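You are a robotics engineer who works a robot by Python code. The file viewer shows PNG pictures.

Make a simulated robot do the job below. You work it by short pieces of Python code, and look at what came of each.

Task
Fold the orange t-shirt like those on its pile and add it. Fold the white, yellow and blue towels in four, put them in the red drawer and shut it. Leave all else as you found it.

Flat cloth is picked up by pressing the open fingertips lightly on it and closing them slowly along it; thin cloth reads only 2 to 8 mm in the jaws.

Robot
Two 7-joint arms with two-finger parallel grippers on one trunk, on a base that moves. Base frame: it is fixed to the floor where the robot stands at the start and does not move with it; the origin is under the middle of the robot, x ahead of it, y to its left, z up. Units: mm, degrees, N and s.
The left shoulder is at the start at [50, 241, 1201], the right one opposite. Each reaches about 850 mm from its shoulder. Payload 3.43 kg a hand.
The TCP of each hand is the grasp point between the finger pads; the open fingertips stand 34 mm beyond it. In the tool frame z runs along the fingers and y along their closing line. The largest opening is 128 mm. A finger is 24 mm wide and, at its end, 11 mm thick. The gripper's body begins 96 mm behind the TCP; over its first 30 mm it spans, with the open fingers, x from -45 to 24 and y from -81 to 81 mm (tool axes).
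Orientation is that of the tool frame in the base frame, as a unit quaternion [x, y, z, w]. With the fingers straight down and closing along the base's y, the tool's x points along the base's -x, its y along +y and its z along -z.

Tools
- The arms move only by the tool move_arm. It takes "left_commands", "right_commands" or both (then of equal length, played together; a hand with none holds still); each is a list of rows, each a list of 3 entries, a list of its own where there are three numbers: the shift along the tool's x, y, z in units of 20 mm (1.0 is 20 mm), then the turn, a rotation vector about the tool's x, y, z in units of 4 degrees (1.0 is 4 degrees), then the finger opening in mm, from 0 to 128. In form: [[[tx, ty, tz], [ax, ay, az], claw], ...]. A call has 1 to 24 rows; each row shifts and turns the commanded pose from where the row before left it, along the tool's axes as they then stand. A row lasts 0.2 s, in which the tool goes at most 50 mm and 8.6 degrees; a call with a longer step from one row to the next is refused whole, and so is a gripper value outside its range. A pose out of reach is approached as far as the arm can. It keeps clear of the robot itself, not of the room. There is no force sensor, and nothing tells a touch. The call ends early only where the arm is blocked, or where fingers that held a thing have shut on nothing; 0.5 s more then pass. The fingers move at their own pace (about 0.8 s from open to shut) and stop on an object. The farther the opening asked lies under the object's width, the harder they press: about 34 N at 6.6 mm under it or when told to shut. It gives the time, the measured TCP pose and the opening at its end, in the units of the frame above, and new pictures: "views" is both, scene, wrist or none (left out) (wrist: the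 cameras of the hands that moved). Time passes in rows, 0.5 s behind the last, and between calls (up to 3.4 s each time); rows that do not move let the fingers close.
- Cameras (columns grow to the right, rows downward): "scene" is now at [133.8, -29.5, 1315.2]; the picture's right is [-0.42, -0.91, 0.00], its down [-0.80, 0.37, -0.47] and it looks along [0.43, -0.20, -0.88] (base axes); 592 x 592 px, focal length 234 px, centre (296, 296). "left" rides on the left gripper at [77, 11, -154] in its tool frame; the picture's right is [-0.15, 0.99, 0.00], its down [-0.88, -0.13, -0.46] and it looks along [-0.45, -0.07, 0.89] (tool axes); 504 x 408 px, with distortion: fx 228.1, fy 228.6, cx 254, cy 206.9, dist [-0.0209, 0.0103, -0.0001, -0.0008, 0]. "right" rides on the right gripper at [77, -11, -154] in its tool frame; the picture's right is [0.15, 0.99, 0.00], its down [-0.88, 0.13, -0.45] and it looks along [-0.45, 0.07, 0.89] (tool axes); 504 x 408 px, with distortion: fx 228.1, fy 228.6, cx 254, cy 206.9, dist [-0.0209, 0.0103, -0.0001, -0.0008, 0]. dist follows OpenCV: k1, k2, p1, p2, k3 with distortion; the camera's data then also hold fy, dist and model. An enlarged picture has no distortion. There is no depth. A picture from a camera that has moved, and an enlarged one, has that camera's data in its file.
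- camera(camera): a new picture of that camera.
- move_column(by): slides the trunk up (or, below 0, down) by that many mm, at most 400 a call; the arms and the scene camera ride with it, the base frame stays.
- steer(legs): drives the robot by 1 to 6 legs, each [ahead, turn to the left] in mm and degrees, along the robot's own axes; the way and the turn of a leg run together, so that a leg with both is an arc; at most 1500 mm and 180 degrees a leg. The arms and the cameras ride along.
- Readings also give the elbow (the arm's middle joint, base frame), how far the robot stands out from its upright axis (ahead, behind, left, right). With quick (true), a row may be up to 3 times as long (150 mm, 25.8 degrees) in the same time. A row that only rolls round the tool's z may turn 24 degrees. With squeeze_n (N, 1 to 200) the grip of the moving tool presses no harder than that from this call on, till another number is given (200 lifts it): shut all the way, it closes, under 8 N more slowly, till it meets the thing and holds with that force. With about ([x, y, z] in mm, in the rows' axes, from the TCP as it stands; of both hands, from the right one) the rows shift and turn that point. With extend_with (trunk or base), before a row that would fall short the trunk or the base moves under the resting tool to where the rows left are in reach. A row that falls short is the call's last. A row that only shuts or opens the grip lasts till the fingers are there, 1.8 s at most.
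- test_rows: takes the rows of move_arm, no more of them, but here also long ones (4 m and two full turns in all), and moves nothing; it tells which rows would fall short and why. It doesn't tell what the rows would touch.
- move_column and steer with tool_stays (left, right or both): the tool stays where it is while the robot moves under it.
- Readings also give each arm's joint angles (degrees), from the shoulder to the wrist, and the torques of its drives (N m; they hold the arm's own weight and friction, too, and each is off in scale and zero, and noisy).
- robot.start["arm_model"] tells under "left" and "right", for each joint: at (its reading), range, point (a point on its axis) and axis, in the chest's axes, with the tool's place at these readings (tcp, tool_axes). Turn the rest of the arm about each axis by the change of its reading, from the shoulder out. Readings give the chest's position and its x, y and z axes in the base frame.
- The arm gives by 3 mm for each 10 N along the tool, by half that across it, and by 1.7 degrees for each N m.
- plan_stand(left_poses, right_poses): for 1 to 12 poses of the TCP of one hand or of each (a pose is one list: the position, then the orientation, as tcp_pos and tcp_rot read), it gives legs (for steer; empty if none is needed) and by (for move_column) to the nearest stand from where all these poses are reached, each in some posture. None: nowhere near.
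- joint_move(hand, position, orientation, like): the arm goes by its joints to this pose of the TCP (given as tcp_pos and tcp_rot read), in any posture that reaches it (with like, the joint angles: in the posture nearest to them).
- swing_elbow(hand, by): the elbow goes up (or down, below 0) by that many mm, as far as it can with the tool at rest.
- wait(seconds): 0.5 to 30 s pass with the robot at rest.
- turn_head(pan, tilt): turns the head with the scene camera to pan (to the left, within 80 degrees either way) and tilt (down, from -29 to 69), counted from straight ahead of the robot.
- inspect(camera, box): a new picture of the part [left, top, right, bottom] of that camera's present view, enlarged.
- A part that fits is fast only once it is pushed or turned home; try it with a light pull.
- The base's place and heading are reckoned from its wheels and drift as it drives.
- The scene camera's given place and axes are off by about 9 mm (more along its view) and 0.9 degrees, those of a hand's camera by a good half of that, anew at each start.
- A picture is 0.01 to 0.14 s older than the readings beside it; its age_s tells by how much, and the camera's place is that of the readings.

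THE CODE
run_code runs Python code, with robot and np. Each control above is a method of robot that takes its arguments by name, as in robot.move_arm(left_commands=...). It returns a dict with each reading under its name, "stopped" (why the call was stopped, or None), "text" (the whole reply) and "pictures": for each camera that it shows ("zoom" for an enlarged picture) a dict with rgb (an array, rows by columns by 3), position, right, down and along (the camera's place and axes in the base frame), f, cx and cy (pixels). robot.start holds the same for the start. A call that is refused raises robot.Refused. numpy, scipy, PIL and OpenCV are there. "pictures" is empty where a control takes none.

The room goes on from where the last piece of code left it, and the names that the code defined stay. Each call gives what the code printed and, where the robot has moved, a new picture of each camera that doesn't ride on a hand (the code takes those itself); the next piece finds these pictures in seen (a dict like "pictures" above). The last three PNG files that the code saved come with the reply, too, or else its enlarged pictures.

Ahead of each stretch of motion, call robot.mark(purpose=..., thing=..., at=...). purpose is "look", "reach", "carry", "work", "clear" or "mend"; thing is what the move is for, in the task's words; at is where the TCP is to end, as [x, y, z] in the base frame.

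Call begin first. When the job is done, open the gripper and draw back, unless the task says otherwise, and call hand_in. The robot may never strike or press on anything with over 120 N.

Request:
begin()

```text
The code runs in /workdir/runs/start0.
time_s: 0.0
left_tcp_pos: [500.9, 56.5, 994.3]
left_tcp_rot: [-0.001, 1.0, 0.0, 0.0]
left_opening: 128.2
left_joint angles: [84.0, 16.6, -75.8, 81.5, 82.4, -101.4, 63.5]
left_joint torques: [12.58, -0.53, 7.31, -0.95, -0.09, 0.39, -0.1]
left_elbow: [351.0, 311.0, 1174.0]
right_tcp_pos: [372.1, -235.4, 844.6]
right_tcp_rot: [0.0, 1.0, 0.0, 0.0]
right_opening: 128.2
right_joint angles: [21.0, 35.5, -27.9, 119.0, 45.6, -115.1, 42.8]
right_joint torques: [5.58, 4.78, 5.23, 2.47, 0.01, 0.03, 0.1]
right_elbow: [159.0, -413.0, 966.0]
trunk travel left (down, up): [-372.0, 29.0]
robot x, y, heading: [2.8, -2.2, 0.0]
stands out: [550.0, 280.0, 380.0, 480.0]
chest position: [-0.0, 0.0, 1200.5]
chest axes: [[1.0, 0.0, 0.0], [0.0, 1.0, 0.0], [0.0, 0.0, 1.0]]
head pan, tilt: [-24.8, 62.0]
at 0 s; pictures: scene
```

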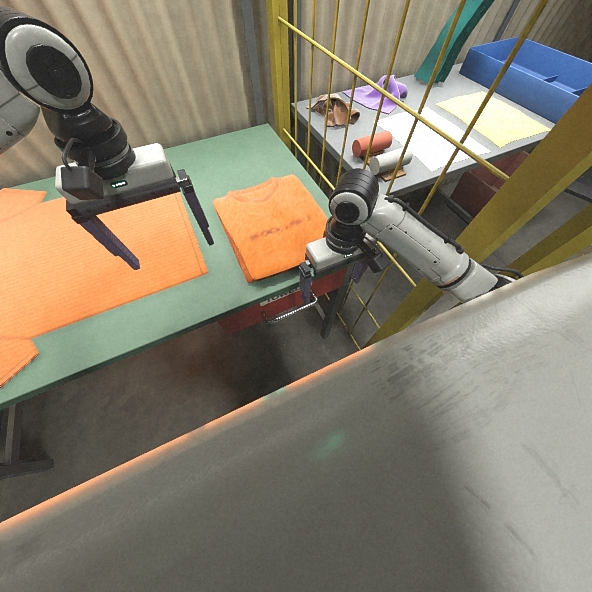

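```python
import json
from PIL import Image
print(robot.start.keys())
print({k:v for k,v in robot.start.items() if k not in ('pictures',)})
p=robot.start['pictures']['scene']
print({k:v for k,v in p.items() if k!='rgb'})
def save(p,name,s=1):
    im=Image.fromarray(p['rgb'])
    if s!=1: im=im.resize((int(im.width*s),int(im.height*s)),Image.LANCZOS)
    im.save(name)
l=robot.camera(camera='left'); r=robot.camera(camera='right')
print(l['text'])
save(l['pictures']['left'],'l.png',2); save(r['pictures']['right'],'r.png',2)
print({k:v for k,v in l['pictures']['left'].items() if k!='rgb'})
z=robot.inspect(camera='scene',box=[190,150,360,320])
save(z['pictures']['zoom'],'z.png')
```

```text
dict_keys(['stopped', 'text', 'time_s', 'left_tcp_pos', 'left_tcp_rot', 'left_opening', 'left_joint angles', 'left_joint torques', 'left_elbow', 'right_tcp_pos', 'right_tcp_rot', 'right_opening', 'right_joint angles', 'right_joint torques', 'right_elbow', 'trunk travel left (down, up)', 'robot x, y, heading', 'stands out', 'chest position', 'chest axes', 'head pan, tilt', 'pictures', 'arm_model'])
{'stopped': None, 'text': 'time_s: 0.0\nleft_tcp_pos: [500.9, 56.5, 994.3]\nleft_tcp_rot: [-0.001, 1.0, 0.0, 0.0]\nleft_opening: 128.2\nleft_joint angles: [84.0, 16.6, -75.8, 81.5, 82.4, -101.4, 63.5]\nleft_joint torques: [12.58, -0.53, 7.31, -0.95, -0.09, 0.39, -0.1]\nleft_elbow: [351.0, 311.0, 1174.0]\nright_tcp_pos: [372.1, -235.4, 844.6]\nright_tcp_rot: [0.0, 1.0, 0.0, 0.0]\nright_opening: 128.2\nright_joint angles: [21.0, 35.5, -27.9, 119.0, 45.6, -115.1, 42.8]\nright_joint torques: [5.58, 4.78, 5.23, 2.47, 0.01, 0.03, 0.1]\nright_elbow: [159.0, -413.0, 966.0]\ntrunk travel left (down, up): [-372.0, 29.0]\nrobot x, y, heading: [2.8, -2.2, 0.0]\nstands out: [550.0, 280.0, 380.0, 480.0]\nchest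 position: [-0.0, 0.0, 1200.5]\nchest axes: [[1.0, 0.0, 0.0], [0.0, 1.0, 0.0], [0.0, 0.0, 1.0]]\nhead pan, tilt: [-24.8, 62.0]', 'time_s': 0.0, 'left_tcp_pos': [500.9, 56.5, 994.3], 'left_tcp_rot': [-0.001, 1.0, 0.0, 0.0], 'left_opening': 128.2, 'left_joint angles': [84.0, 16.6, -75.8, 81.5, 82.4, -101.4, 63.5], 'left_joint torques': [12.58, -0.53, 7.31, -0.95, -0.09, 0.39, -0.1], 'left_elbow': [351.0, 311.0, 1174.0], 'right_tcp_pos': [372.1, -235.4, 844.6], 'right_tcp_rot': [0.0, 1.0, 0.0, 0.0], 'right_opening': 128.2, 'right_joint angles': [21.0, 35.5, -27.9, 119.0, 45.6, -115.1, 42.8], 'right_joint torques': [5.58, 4.78, 5.23, 2.47, 0.01, 0.03, 0.1], 'right_elbow': [159.0, -413.0, 966.0], 'trunk travel left (down, up)': [-372.0, 29.0], 'robot x, y, heading': [2.8, -2.2, 0.0], 'stands out': [550.0, 280.0, 380.0, 480.0], 'chest position': [-0.0, 0.0, 1200.5], 'chest axes': [[1.0, 0.0, 0.0], [0.0, 1.0, 0.0], [0.0, 0.0, 1.0]], 'head pan, tilt': [-24.8, 62.0], 'arm_model': {'left': {'at': [84.0, 16.62, -75.84, 81.53, 82.36, -101.37, 63.53], 'range': [[-66.0, 170.0], [-23.0, 147.0], [-147.0, 147.0], [2.0, 144.0], [-164.0, 164.0], [-115.0, 115.0], [-172.0, 172.0]], 'point': [[50.0, 176.8, 0.0], [50.0, 241.2, 0.0], [138.6, 267.8, -9.3], [351.4, 311.3, -26.7], [411.5, 235.5, -10.4], [501.0, 56.6, 29.8], [501.0, 56.6, -25.2]], 'axis': [[0.0, -1.0, 0.0], [0.1045, 0.0, 0.9945], [-0.953, -0.2861, 0.1001], [-0.0317, -0.2344, -0.9716], [-0.4385, 0.8768, -0.1972], [-0.8944, -0.4473, 0.0003], [0.0002, 0.0002, 1.0]], 'slides': [False, False, False, False, False, False, False], 'tcp': [500.9, 56.6, -206.2], 'tool_axes': [[-1.0, -0.0017, 0.0002], [-0.0017, 1.0, -0.0002], [-0.0002, -0.0002, -1.0]]}, 'right': {'at': [20.99, 35.48, -27.93, 119.05, 45.58, -115.12, 42.81], 'range': [[-66.0, 170.0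], [-23.0, 147.0], [-147.0, 147.0], [2.0, 144.0], [-164.0, 164.0], [-115.0, 115.0], [-172.0, 172.0]], 'point': [[50.0, -176.7, 0.0], [50.0, -241.1, 0.0], [77.1, -295.1, -70.7], [158.9, -413.5, -234.4], [236.7, -360.8, -206.4], [372.3, -235.3, -120.0], [372.3, -235.3, -175.0]], 'axis': [[0.0, -1.0, 0.0], [-0.9337, 0.0, -0.3582], [0.2916, -0.5805, -0.7603], [0.2536, -0.7194, 0.6466], [0.6647, 0.6153, 0.4239], [0.6795, -0.7337, -0.0004], [-0.0008, -0.0002, -1.0]], 'slides': [False, False, False, False, False, False, False], 'tcp': [372.1, -235.4, -356.0], 'tool_axes': [[-1.0, 0.0002, 0.0008], [0.0002, 1.0, -0.0002], [-0.0008, -0.0002, -1.0]]}}}
{'position': array([ 133.8,  -29.5, 1315.2]), 'right': array([-0.4197, -0.9077,  0.    ]), 'down': array([-0.8015,  0.3706, -0.4693]), 'along': array([ 0.426 , -0.1969, -0.883 ]), 'f': 234.5, 'cx': 296.0, 'cy': 296.0, 'age_s': 0.073}
taken
{'position': array([ 423.1,   67.8, 1148. ]), 'right': array([ 1.447e-01,  9.895e-01, -6.000e-04]), 'down': array([ 0.8813, -0.1286,  0.4548]), 'along': array([ 0.4498, -0.0663, -0.8906]), 'f': 228.1, 'cx': 254.0, 'cy': 206.9, 'fy': 228.6, 'dist': array([-0.0209,  0.0103, -0.0001, -0.0008,  0.    ]), 'model': 'radial', 'age_s': 0.09}
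at 0 s; pictures: l.png, r.png, z.png
```

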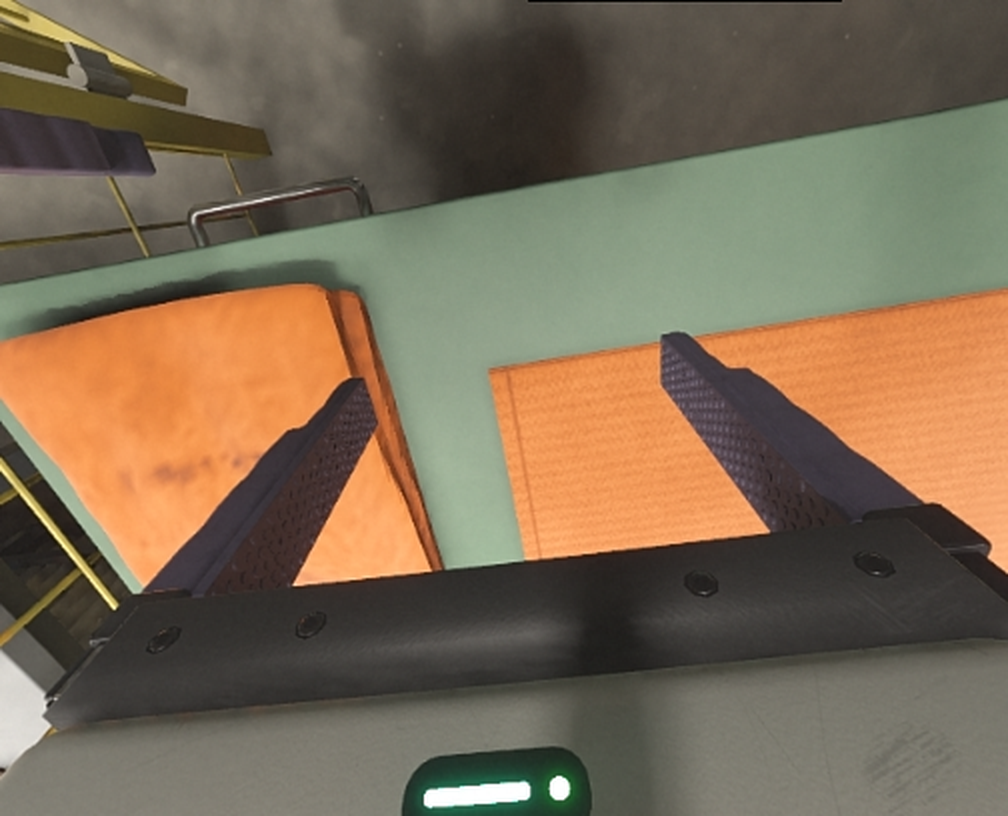

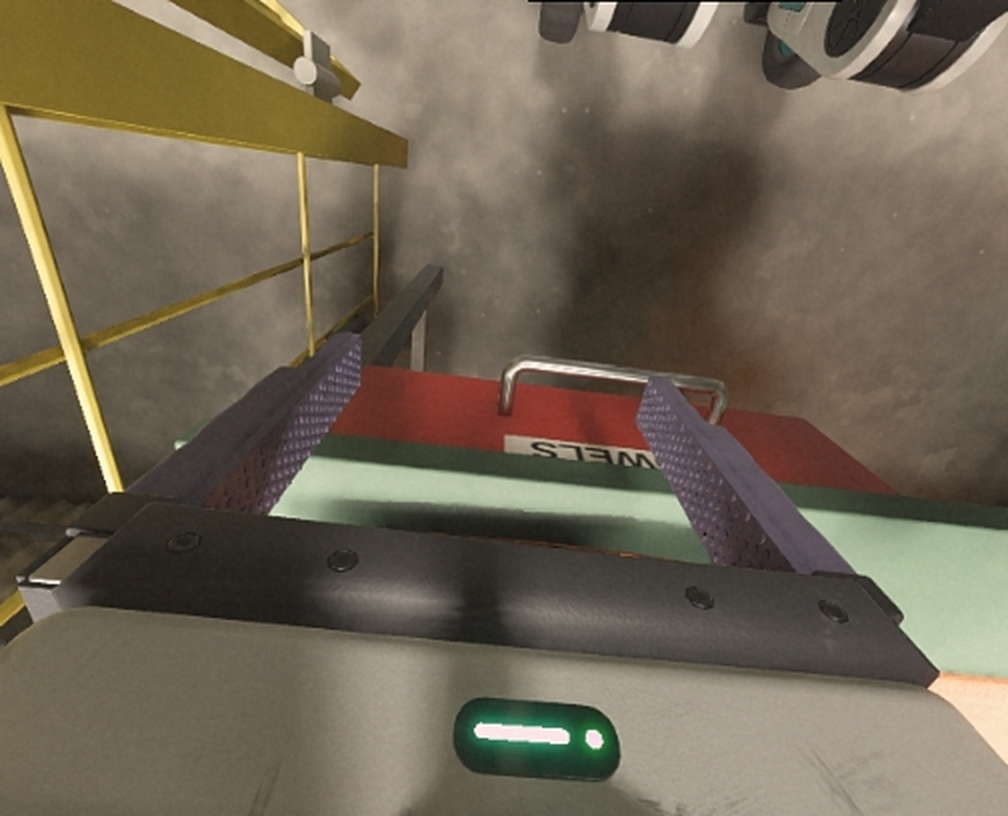

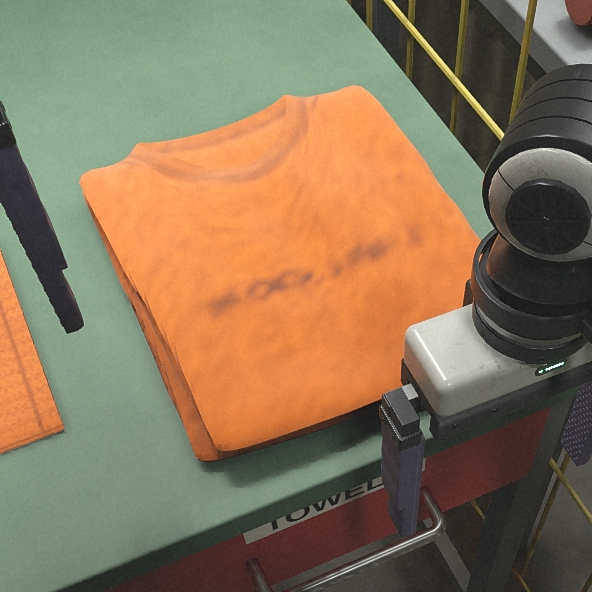

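```python
P={}
P['s0']=robot.start['pictures']['scene']
z=robot.inspect(camera='scene',box=[300,20,592,250]); save(z['pictures']['zoom'],'z.png')
robot.mark(purpose='look',thing='orange t-shirt',at=[501,57,994])
r=robot.turn_head(pan=20,tilt=50)
P['s1']=r['pictures']['scene']; save(P['s1'],'a.png',2)
print({k:v for k,v in P['s1'].items() if k!='rgb'})
```

```text
{'position': array([ 149.9,   29.2, 1331.4]), 'right': array([ 0.3426, -0.9395,  0.    ]), 'down': array([-0.7207, -0.2629, -0.6414]), 'along': array([ 0.6026,  0.2198, -0.7672]), 'f': 234.5, 'cx': 296.0, 'cy': 296.0, 'age_s': 0.096}
at 2 s; pictures: scene, z.png, a.png
```

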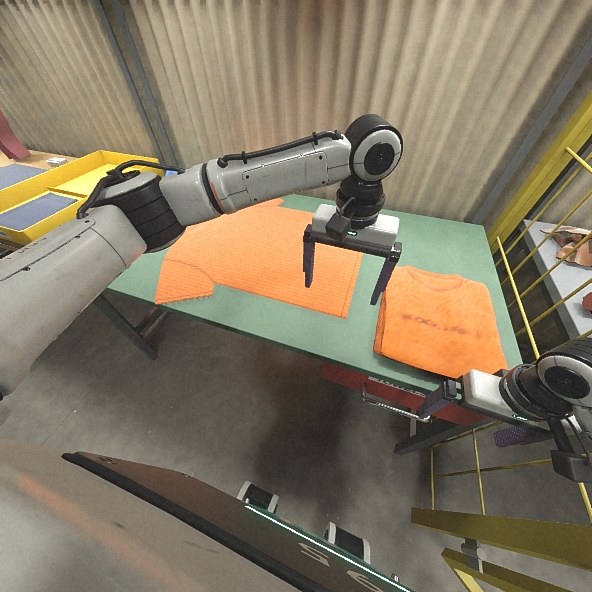

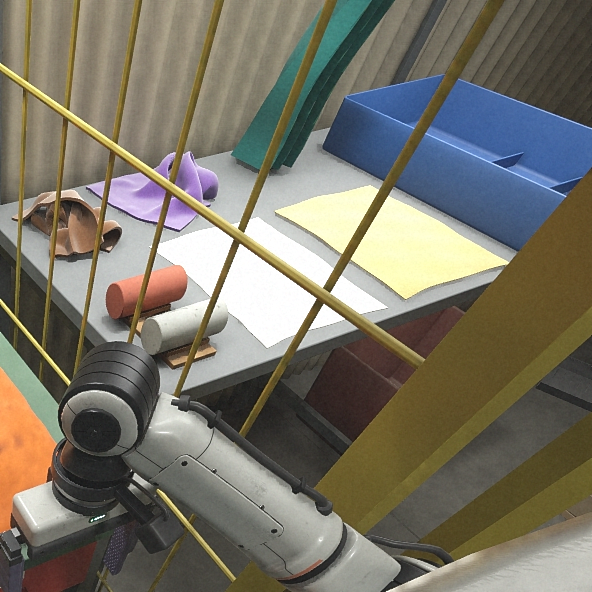

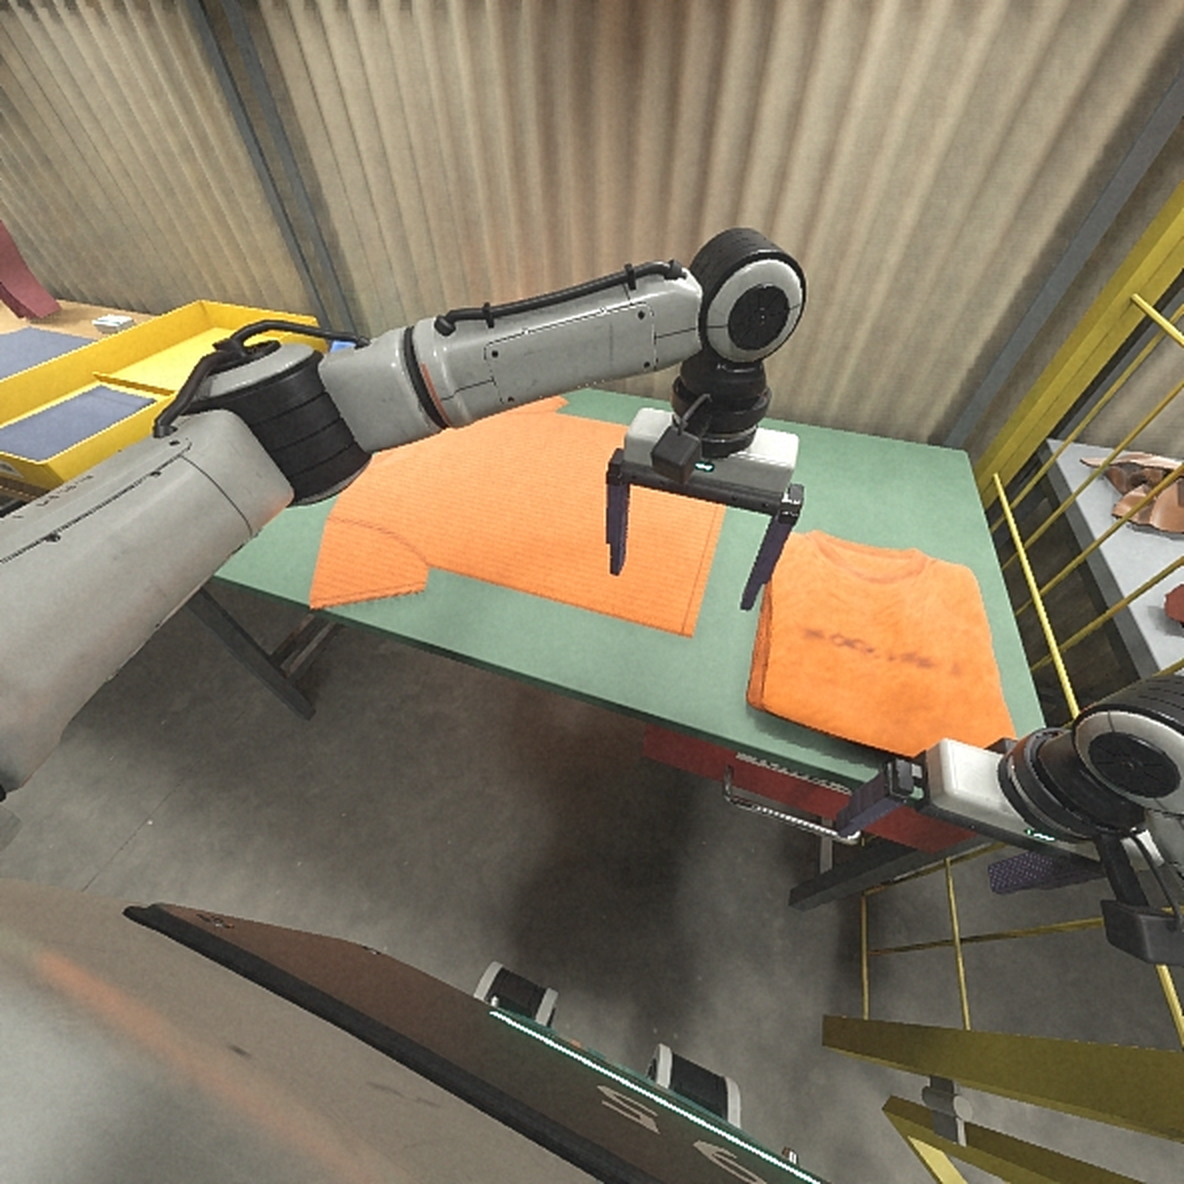

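```python
robot.mark(purpose='look',thing='blue towel',at=[501,57,994])
r=robot.turn_head(pan=75,tilt=25)
P['s2']=r['pictures']['scene']; save(P['s2'],'a.png',2)
z=robot.inspect(camera='scene',box=[200,200,480,480]); save(z['pictures']['zoom'],'z.png',2); P['z2']=z['pictures']['zoom']
robot.mark(purpose='look',thing='white and yellow towels',at=[372,-235,845])
r=robot.turn_head(pan=-80,tilt=25)
P['s3']=r['pictures']['scene']; save(P['s3'],'b.png',2)
```

```text
at 6 s; pictures: scene, a.png, z.png, b.png
```

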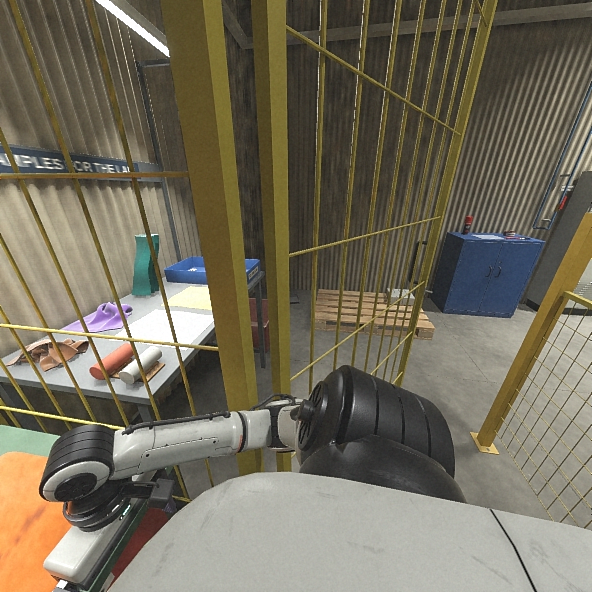

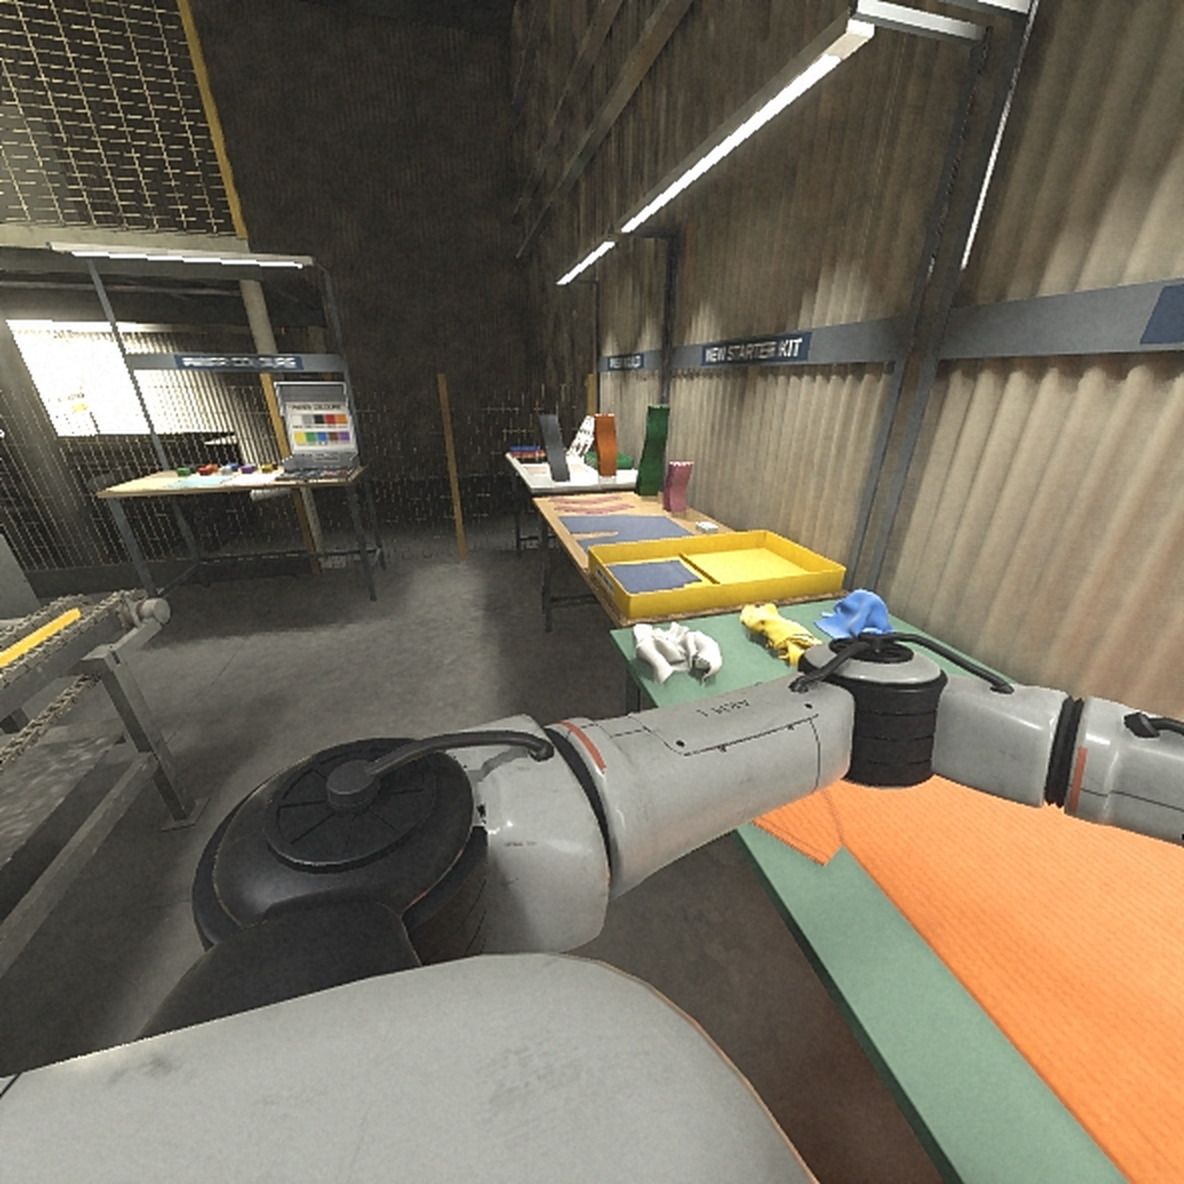

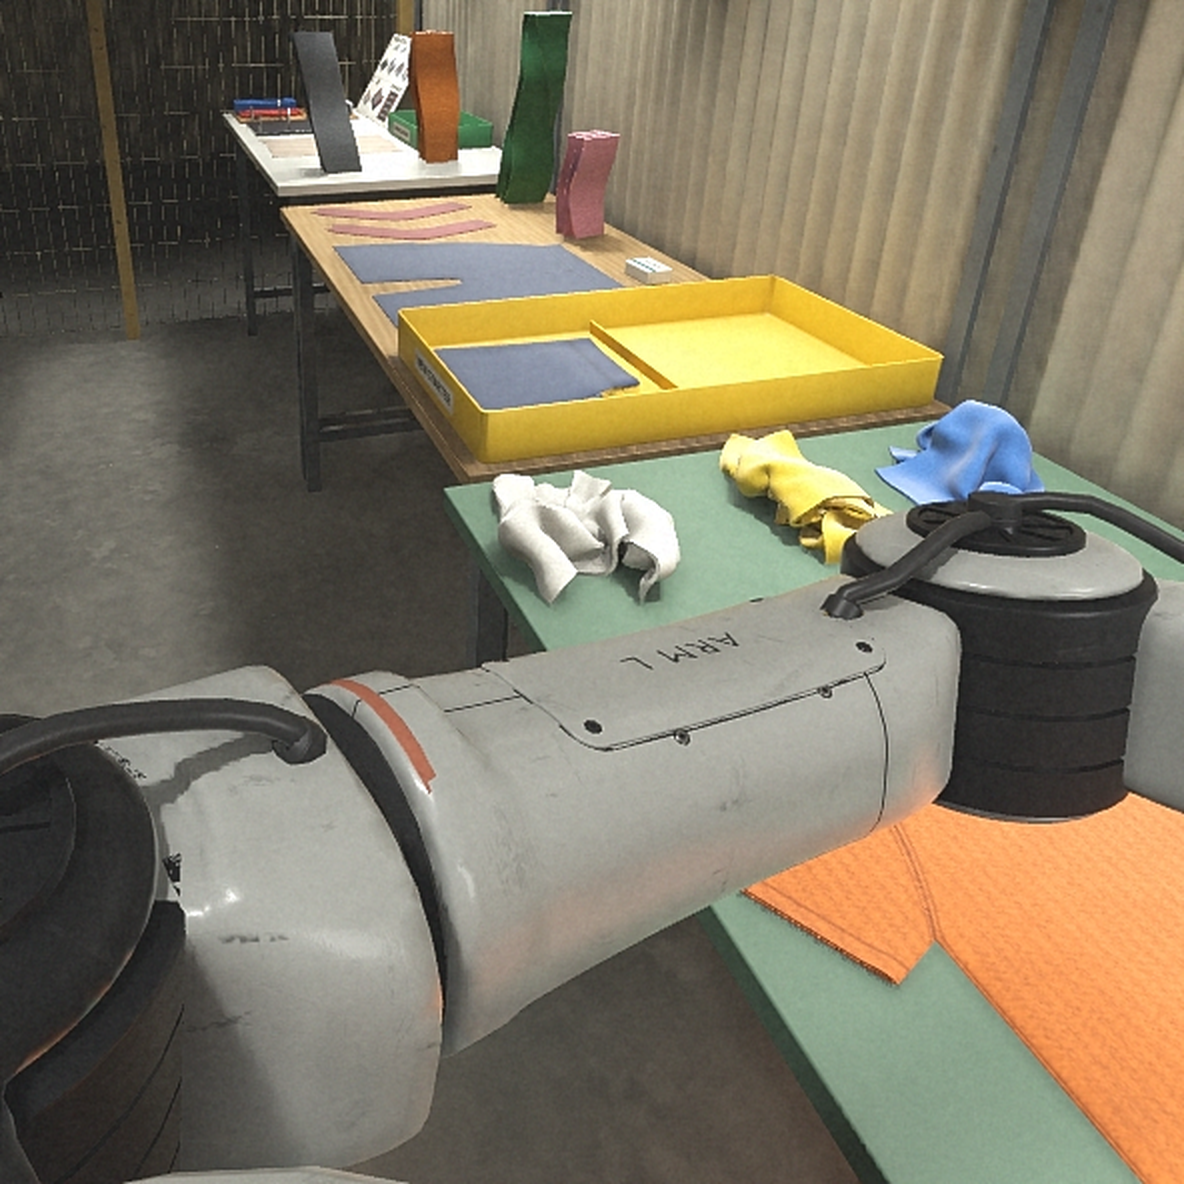

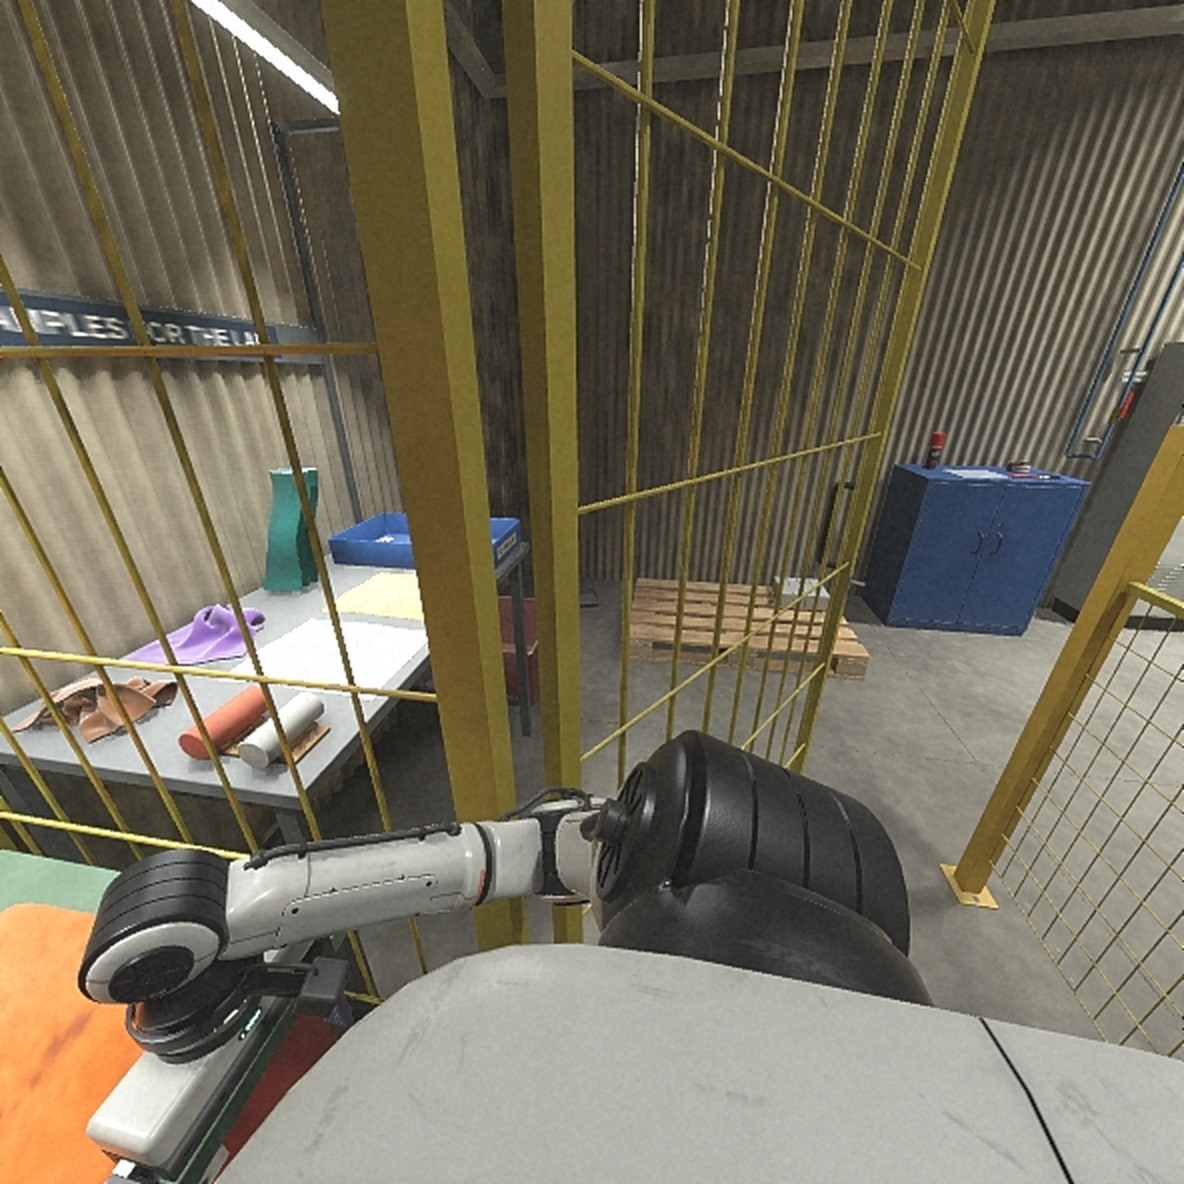

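```python
import cv2
from scipy.spatial.transform import Rotation as Rot
P['l0']=robot.camera(camera='left')['pictures']['left']; P['r0']=robot.camera(camera='right')['pictures']['right']
def Kmat(p): return np.array([[p['f'],0,p['cx']],[0,p.get('fy',p['f']),p['cy']],[0,0,1.]])
def ray(p,u,v):
    if p.get('dist') is not None:
        x,y=cv2.undistortPoints(np.array([[[u,v]]],float),Kmat(p),np.array(p['dist'],float))[0,0]
    else: x,y=(u-p['cx'])/p['f'],(v-p['cy'])/p.get('fy',p['f'])
    d=x*np.array(p['right'])+y*np.array(p['down'])+np.array(p['along'])
    return np.array(p['position'],float),d/np.linalg.norm(d)
def onz(p,u,v,z):
    o,d=ray(p,u,v); return o+d*(z-o[2])/d[2]
def proj(p,X):
    X=np.atleast_2d(np.array(X,float))-np.array(p['position'])
    c=np.stack([X@p['right'],X@p['down'],X@p['along']],-1)
    x=c[:,0]/c[:,2]; y=c[:,1]/c[:,2]
    if p.get('dist') is not None:
        k1,k2,p1,p2,k3=p['dist']; r2=x*x+y*y; f=1+k1*r2+k2*r2*r2+k3*r2**3
        x,y=x*f+2*p1*x*y+p2*(r2+2*x*x), y*f+p1*(r2+2*y*y)+2*p2*x*y
    uv=np.stack([x*p['f']+p['cx'],y*p.get('fy',p['f'])+p['cy']],-1)
    uv[c[:,2]<1]=-1e4
    return uv
def tri(obs):
    A=np.zeros((3,3));b=np.zeros(3);rs=[]
    for p,u,v in obs:
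        o,d=ray(p,u,v);M=np.eye(3)-np.outer(d,d);A+=M;b+=M@o;rs.append((o,M))
    X=np.linalg.solve(A,b)
    return X,[round(float(np.linalg.norm(M@(X-o))),1) for o,M in rs]
def top(p,z,x0,x1,y0,y1,s=1.0,grid=50,name=None):
    # picture: up = +x, left = +y
    H=int((x1-x0)*s);W=int((y1-y0)*s)
    xs=x1-(np.arange(H)+.5)/s; ys=y1-(np.arange(W)+.5)/s
    X,Y=np.meshgrid(xs,ys,indexing='ij')
    uv=proj(p,np.stack([X.ravel(),Y.ravel(),np.full(X.size,z)],-1)).astype(np.float32)-0.5*(p.get('dist') is None)
    im=cv2.remap(p['rgb'],uv[:,0].reshape(H,W),uv[:,1].reshape(H,W),cv2.INTER_CUBIC)
    raw=im.copy()
    if grid:
        ov=im.copy()
        for x in range(int(np.ceil(x0/grid)*grid),int(x1)+1,grid):
            r=int((x1-x)*s); cv2.line(ov,(0,r),(W,r),(0,0,0),1)
        for y in range(int(np.ceil(y0/grid)*grid),int(y1)+1,grid):
            c=int((y1-y)*s); cv2.line(ov,(c,0),(c,H),(0,0,0),1)
        im=cv2.addWeighted(ov,.25,im,.75,0)
        for x in range(int(np.ceil(x0/grid)*grid),int(x1)+1,grid):
            r=int((x1-x)*s); cv2.putText(im,str(x),(2,r+4),0,0.4,(255,255,255),1,cv2.LINE_AA)
        for y in range(int(np.ceil(y0/grid)*grid),int(y1)+1,grid):
            c=int((y1-y)*s); cv2.putText(im,str(y),(c-14,12),0,0.4,(255,255,255),1,cv2.LINE_AA)
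    if name: Image.fromarray(im).save(name)
    return raw
np.set_printoptions(precision=1,suppress=True)
print(tri([(P['s0'],207.5,273),(P['s1'],346.5,318),(P['l0'],245,184)]))
print(tri([(P['s0'],207.5,273),(P['l0'],245,184)]))
print(tri([(P['s1'],346.5,318),(P['l0'],245,184)]))
print('handle', tri([(P['r0'],257,181),(P['l0'],96,107)]), tri([(P['r0'],361,193),(P['l0'],178,91)]))
```

```text
(array([559.6,  32.1, 778.9]), [8.5, 8.2, 3.6])
(array([559.2,  36. , 782.5]), [5.0, 5.0])
(array([573.4,  26.5, 754.5]), [2.5, 2.5])
handle (array([ 406.8, -225.6,  691.3]), [0.2, 0.2]) (array([403.9, -68.8, 686.9]), [0.5, 0.5])
at 6 s; pictures: none, as the robot has not moved
```

```python
top(P['s1'],765,350,1250,-450,1100,s=0.8,name='a.png')
top(P['z2'],765,350,1250,200,1500,s=0.8,name='b.png')
top(P['s0'],765,350,1250,-450,500,s=1,name='c.png');
```

```text
at 6 s; pictures: a.png, b.png, c.png
```

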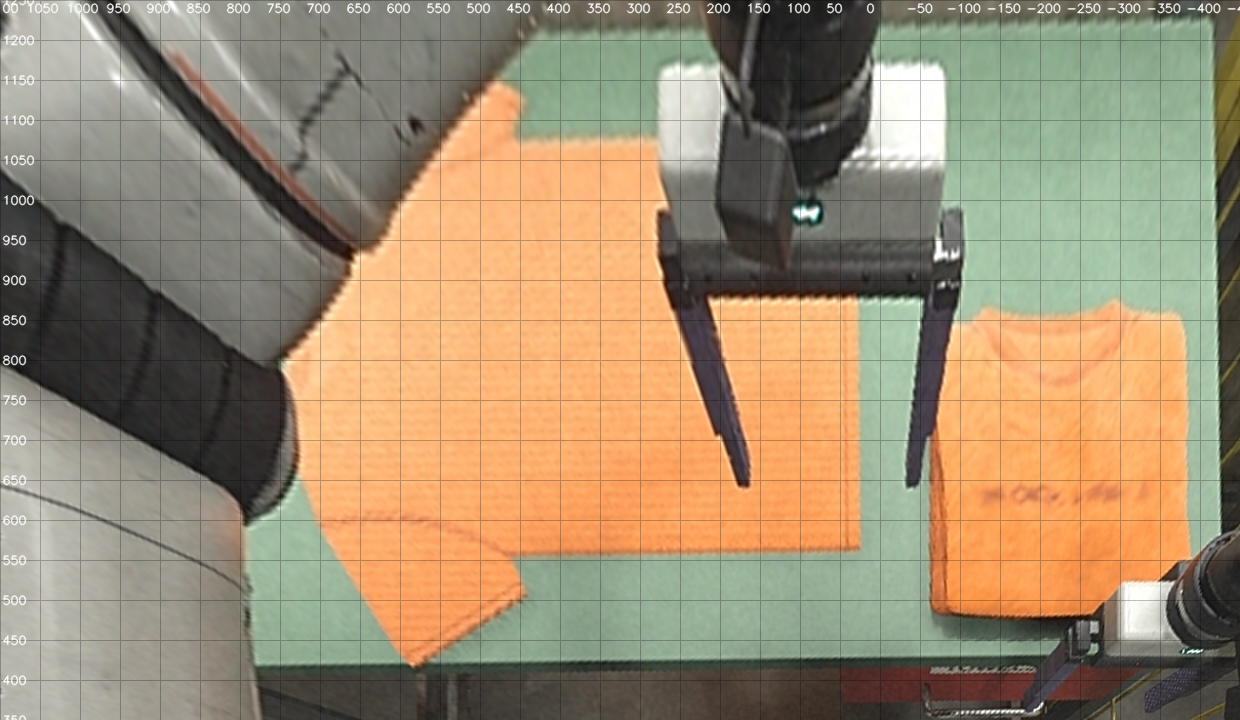

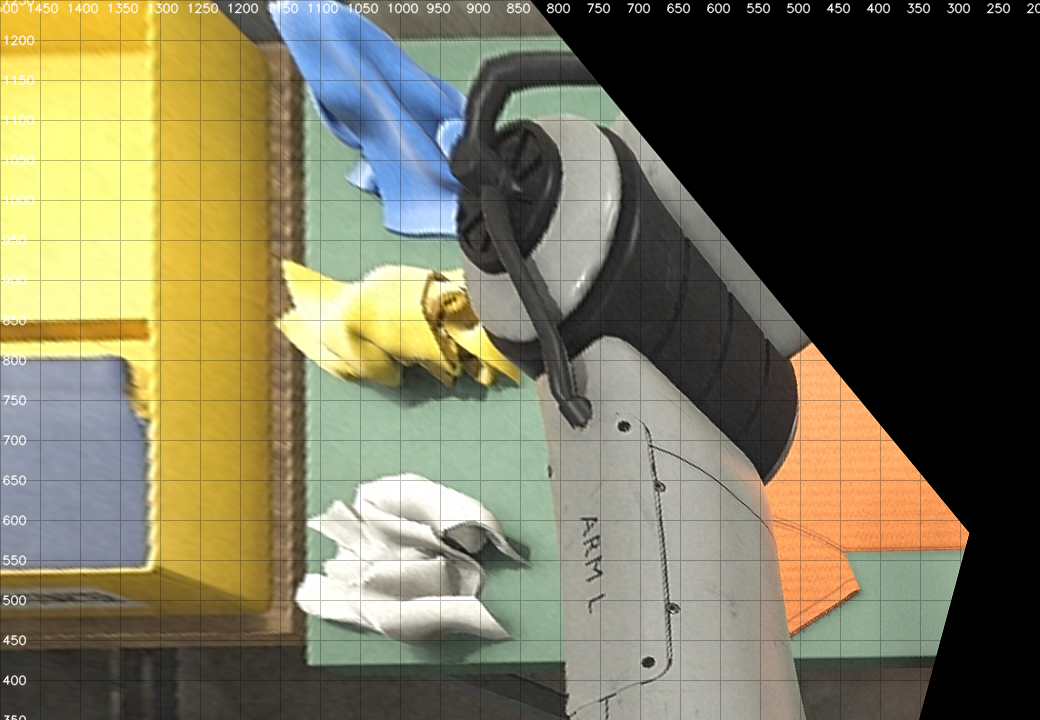

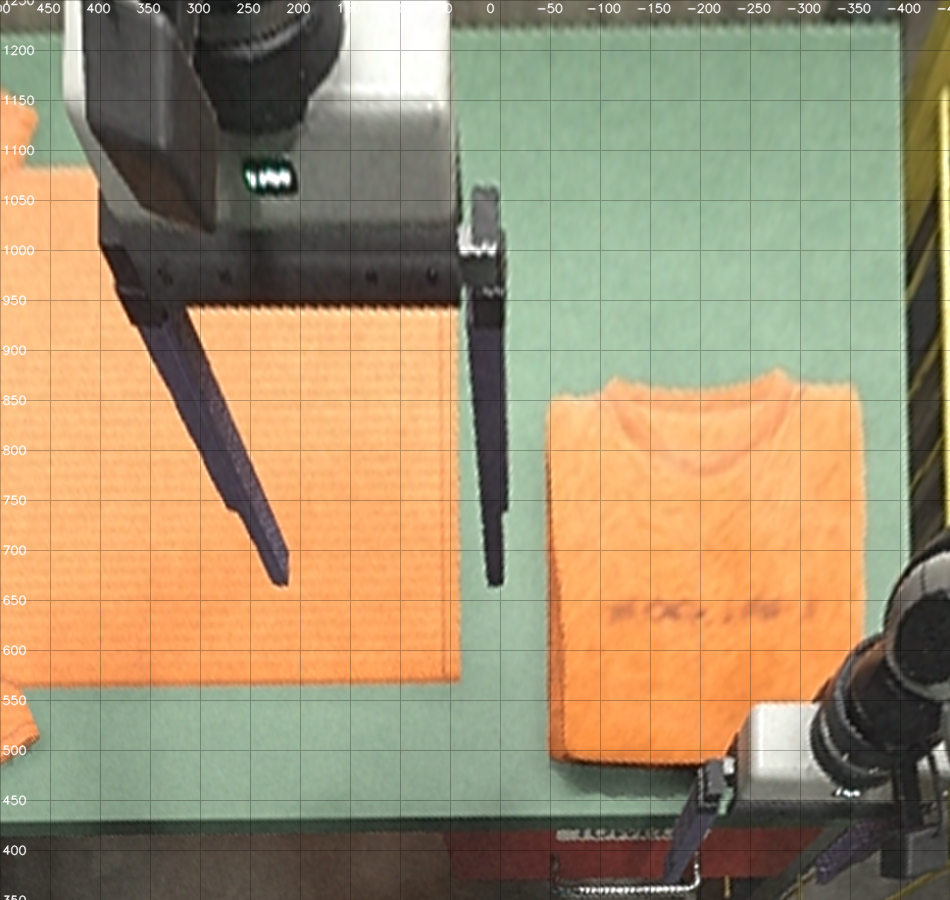

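```python
print('wheels',onz(P['s1'],258,483,100),onz(P['s1'],347,525,100), onz(P['s1'],258,483,200))
print('post foot',onz(P['s1'],411,515,0),onz(P['r0'],203,77,0),onz(P['l0'],135,70,0))
print('gate foot',onz(P['s1'],442,555,0),onz(P['r0'],180,42,0),onz(P['l0'],93,48,0))
print('table foot R',onz(P['s1'],396,452,0),onz(P['r0'],218,136,0))
print('table foot L',onz(P['s1'],155,358,0))
print('gate far', onz(P['s3'],400,385,0), 'other post', onz(P['s3'],485,445,0))
print('conveyor foot', onz(P['s2'],90,410,0))
for x in (700,800,850,900,950,1000):
    r=robot.plan_stand(left_poses=[[x,600,800,0,1,0,0]],right_poses=[[x,100,800,0,1,0,0]])
    print(x,r['text'])
```

```text
wheels [123.3 185.6 100. ] [ 126.3 -184.   100. ] [125.4 172.9 200. ]
post foot [ 245.  -444.9    0. ] [ 275.1 -446.5    0. ] [ 267.1 -433.5    0. ]
gate foot [ 167.9 -562.2    0. ] [ 176.1 -534.     0. ] [ 165.5 -578.1    0. ]
table foot R [ 450.2 -367.5    0. ] [ 485.7 -372.9    0. ]
table foot L [ 442.8 1045.7    0. ]
gate far [ -460.4 -1556.9     0. ] other post [ -850.  -1159.8     0. ]
conveyor foot [-962.  1540.4    0. ]
700 legs: [[0.0, 45.0], [318.2, 0.0], [0.0, -45.0]]
by: 0.0
800 legs: [[0.0, 36.9], [375.0, 0.0], [0.0, -36.9]]
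by: -100.0
850 legs: [[0.0, 36.9], [375.0, 0.0], [0.0, -36.9]]
by: -100.0
900 legs: [[0.0, 36.9], [375.0, 0.0], [0.0, -36.9]]
by: -100.0
950 legs: None
by: None
1000 legs: None
by: None
at 6 s; pictures: scene
```

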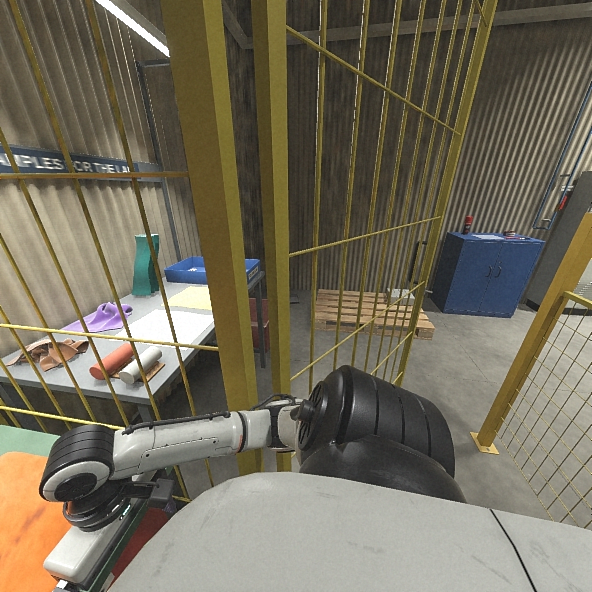

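```python
from scipy.optimize import least_squares
from scipy.spatial.transform import Slerp
AM=robot.start['arm_model']
def fk(h,q):
    m=AM[h];R=np.eye(3);t=np.zeros(3);pts=[]
    for i in range(7):
        a=np.array(m['axis'][i]);a=a/np.linalg.norm(a);p=np.array(m['point'][i])
        pts.append(R@p+t)
        Ri=cv2.Rodrigues(a*np.radians(q[i]-m['at'][i]))[0]
        t=t+R@(p-Ri@p);R=R@Ri
    return R@np.array(m['tcp'])+t, R@np.array(m['tool_axes']).T, pts
for h in ('left','right'):
    p,R,pts=fk(h,np.zeros(7)); print(h,p,'\n',np.round(R,2),'\n',np.array(pts))
def ik(h,p,R,q0,w=0.02):
    rg=np.array(AM[h]['range'])
    def res(q):
        pp,RR,_=fk(h,q)
        return np.r_[pp-p,200*cv2.Rodrigues(R.T@RR)[0].ravel(),w*(q-q0)]
    s=least_squares(res,np.clip(q0,rg[:,0]+1,rg[:,1]-1),bounds=(rg[:,0],rg[:,1]))
    return s.x,np.linalg.norm(s.fun[:6])
r=robot.test_rows(right_commands=[[[0,5,-7],[0,0,0],128]])
print(r['text']); print(r.keys())
for b in ([120,380,420,592],):
    pass
save(P['s1'],'a.png',1)
Image.fromarray(P['r0']['rgb'][0:80,240:504]).resize((1056,320),Image.LANCZOS).save('b.png')
```

```text
left [  49.9  241.3 -846. ] 
 [[-1.  0.  0.]
 [ 0.  1.  0.]
 [-0.  0. -1.]] 
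 [[  50.   176.8    0. ]
 [  50.   241.2    0. ]
 [  50.   241.2  -93. ]
 [  70.   241.3 -309.9]
 [  50.   241.2 -406. ]
 [  50.   241.3 -610. ]
 [  50.   241.3 -665. ]]
right [  50.  -241.3 -846. ] 
 [[-1.  0. -0.]
 [ 0.  1. -0.]
 [ 0. -0. -1.]] 
 [[  50.  -176.7    0. ]
 [  50.  -241.1    0. ]
 [  50.  -241.1  -93. ]
 [  70.  -241.2 -310. ]
 [  50.1 -241.2 -406. ]
 [  50.  -241.2 -610. ]
 [  50.  -241.2 -665. ]]
every row is in reach
dict_keys(['stopped', 'text', 'every row is in reach', 'pictures'])
at 6 s; pictures: scene, a.png, b.png
```

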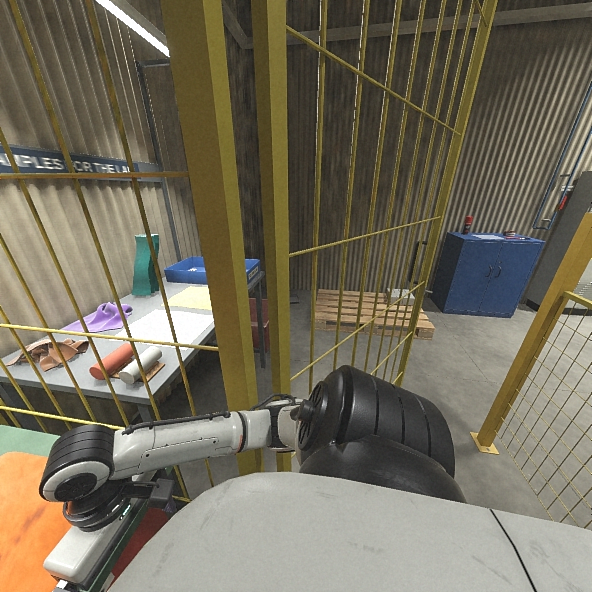

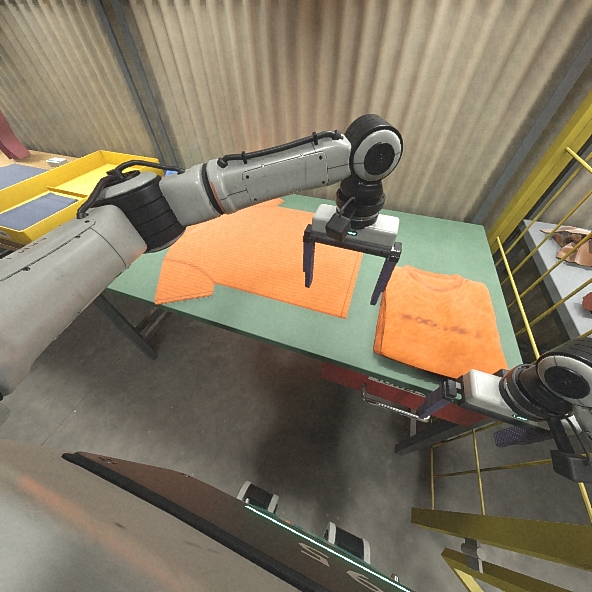

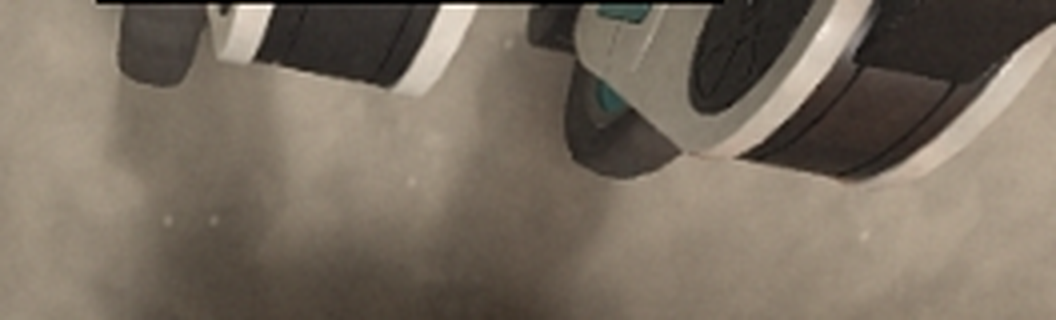

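```python
S=dict(robot.start)
def upd(r):
    for k,v in r.items():
        if k not in('pictures','text'): S[k]=v
    if r.get('stopped'): print('STOPPED',r['stopped'])
    return r
def show():
    print('t',S['time_s'],'base',S['robot x, y, heading'],'chest',S['chest position'],'out',S['stands out'])
    for h in('left','right'): print(h,S[h+'_tcp_pos'],S[h+'_tcp_rot'],S[h+'_opening'],'q',S[h+'_joint angles'],'elb',S[h+'_elbow'])
robot.mark(purpose='reach',thing='orange t-shirt',at=[580,60,900])
upd(robot.turn_head(pan=0,tilt=52))
a=np.degrees(np.arctan2(320,100)); d=np.hypot(320,100)
r=upd(robot.steer(legs=[[-80,0],[0,a],[d,0],[0,-a]]))
show(); P['s4']=r['pictures']['scene']; save(P['s4'],'a.png',2)
```

```text
t 17.1 base [23.9, 317.1, -1.5] chest [25.3, 317.7, 1200.5] out [550.0, 280.0, 380.0, 480.0]
left [527.8, 359.4, 994.3] [0.014, 1.0, 0.0, 0.0] 128.2 q [84.0, 16.6, -75.8, 81.4, 82.3, -101.4, 63.5] elb [386.1, 618.0, 1174.0]
right [390.6, 71.9, 844.3] [0.015, 1.0, 0.0, -0.001] 128.2 q [21.0, 35.4, -28.0, 119.0, 45.5, -115.1, 42.8] elb [172.0, -100.0, 966.0]
at 17 s; pictures: scene, a.png
```

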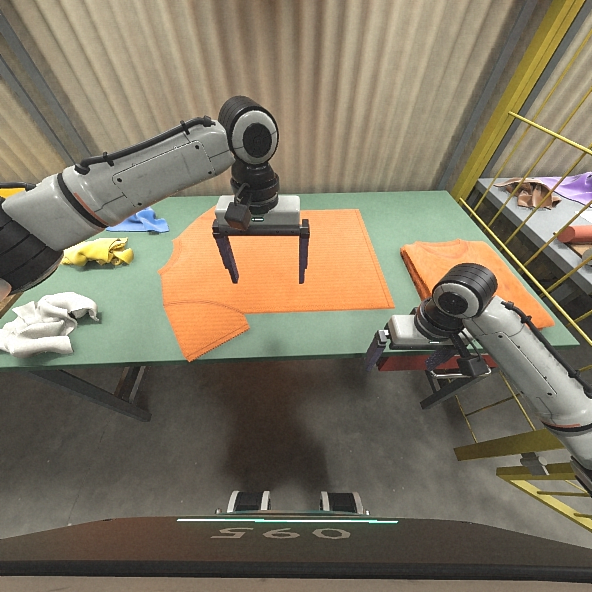

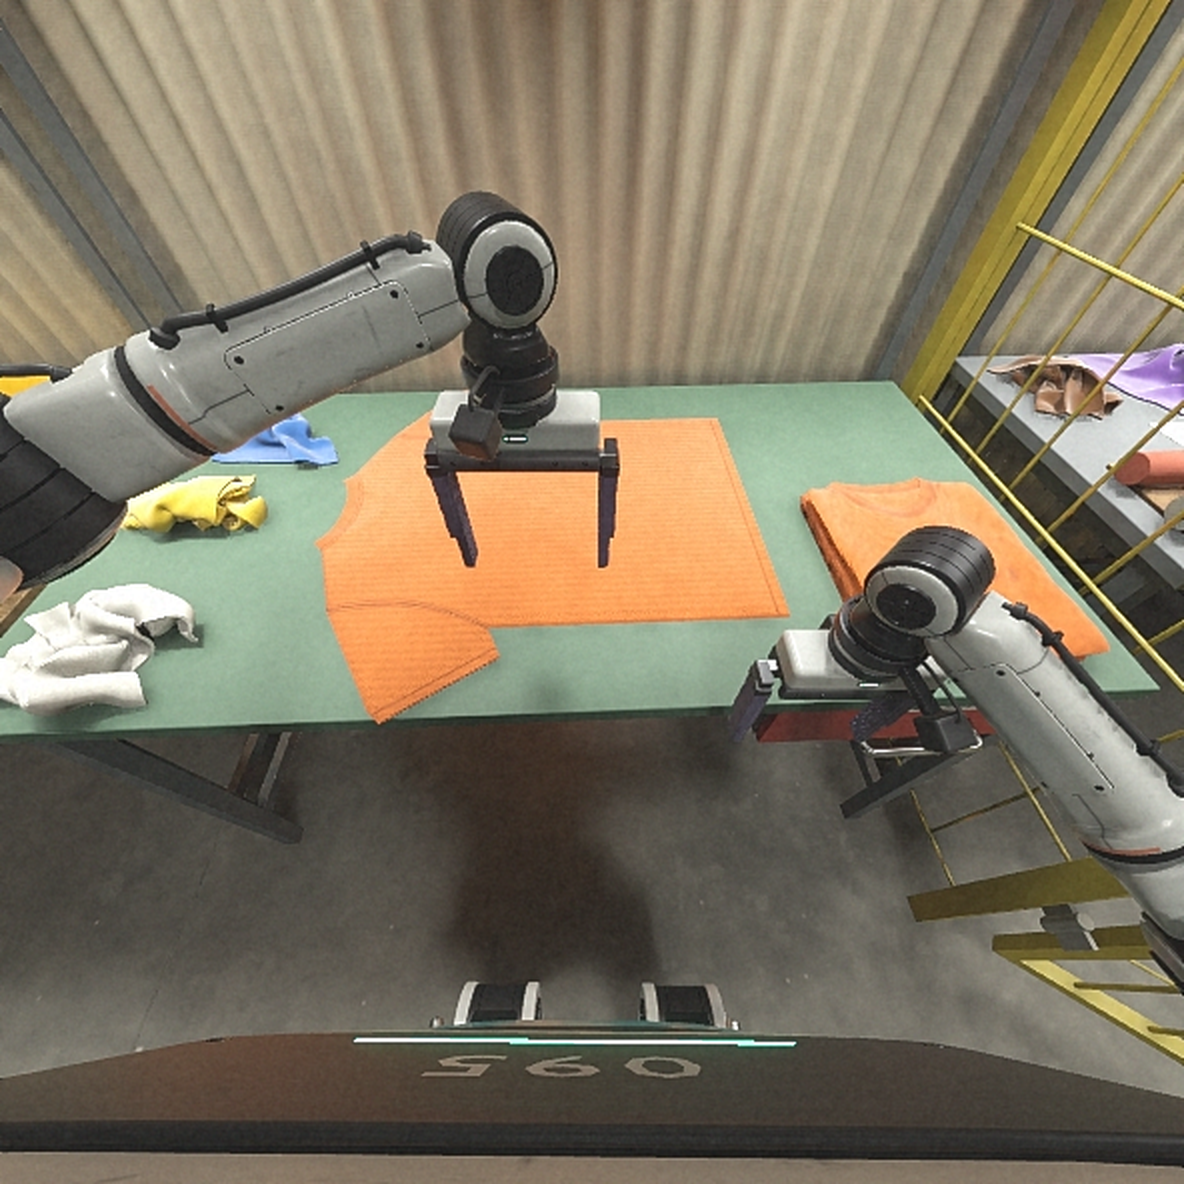

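```python
def zoom(cam,box,name=None,s=1.5):
    p=robot.inspect(camera=cam,box=[int(b) for b in box])['pictures']['zoom']
    if name: save(p,name,s)
    return p
def cam(c): return robot.camera(camera=c)['pictures'][c]
P['zc']=zoom('scene',[140,200,320,380],'a.png',2)
P['zp']=zoom('scene',[355,200,585,430],'b.png',2)
P['l1']=cam('left'); P['r1']=cam('right')
Image.fromarray(np.vstack([P['l1']['rgb'],P['r1']['rgb']])).resize((1008,1632),Image.LANCZOS).save('c.png')
print({k:v for k,v in P['zc'].items() if k!='rgb'})
```

```text
{'position': array([ 178.1,  313.1, 1328.5]), 'right': array([-0., -1.,  0.]), 'down': array([-0.8,  0. , -0.6]), 'along': array([ 0.6, -0. , -0.8]), 'f': 771.2, 'cx': 513.1, 'cy': 315.7, 'age_s': 0.095}
at 17 s; pictures: a.png, b.png, c.png
```

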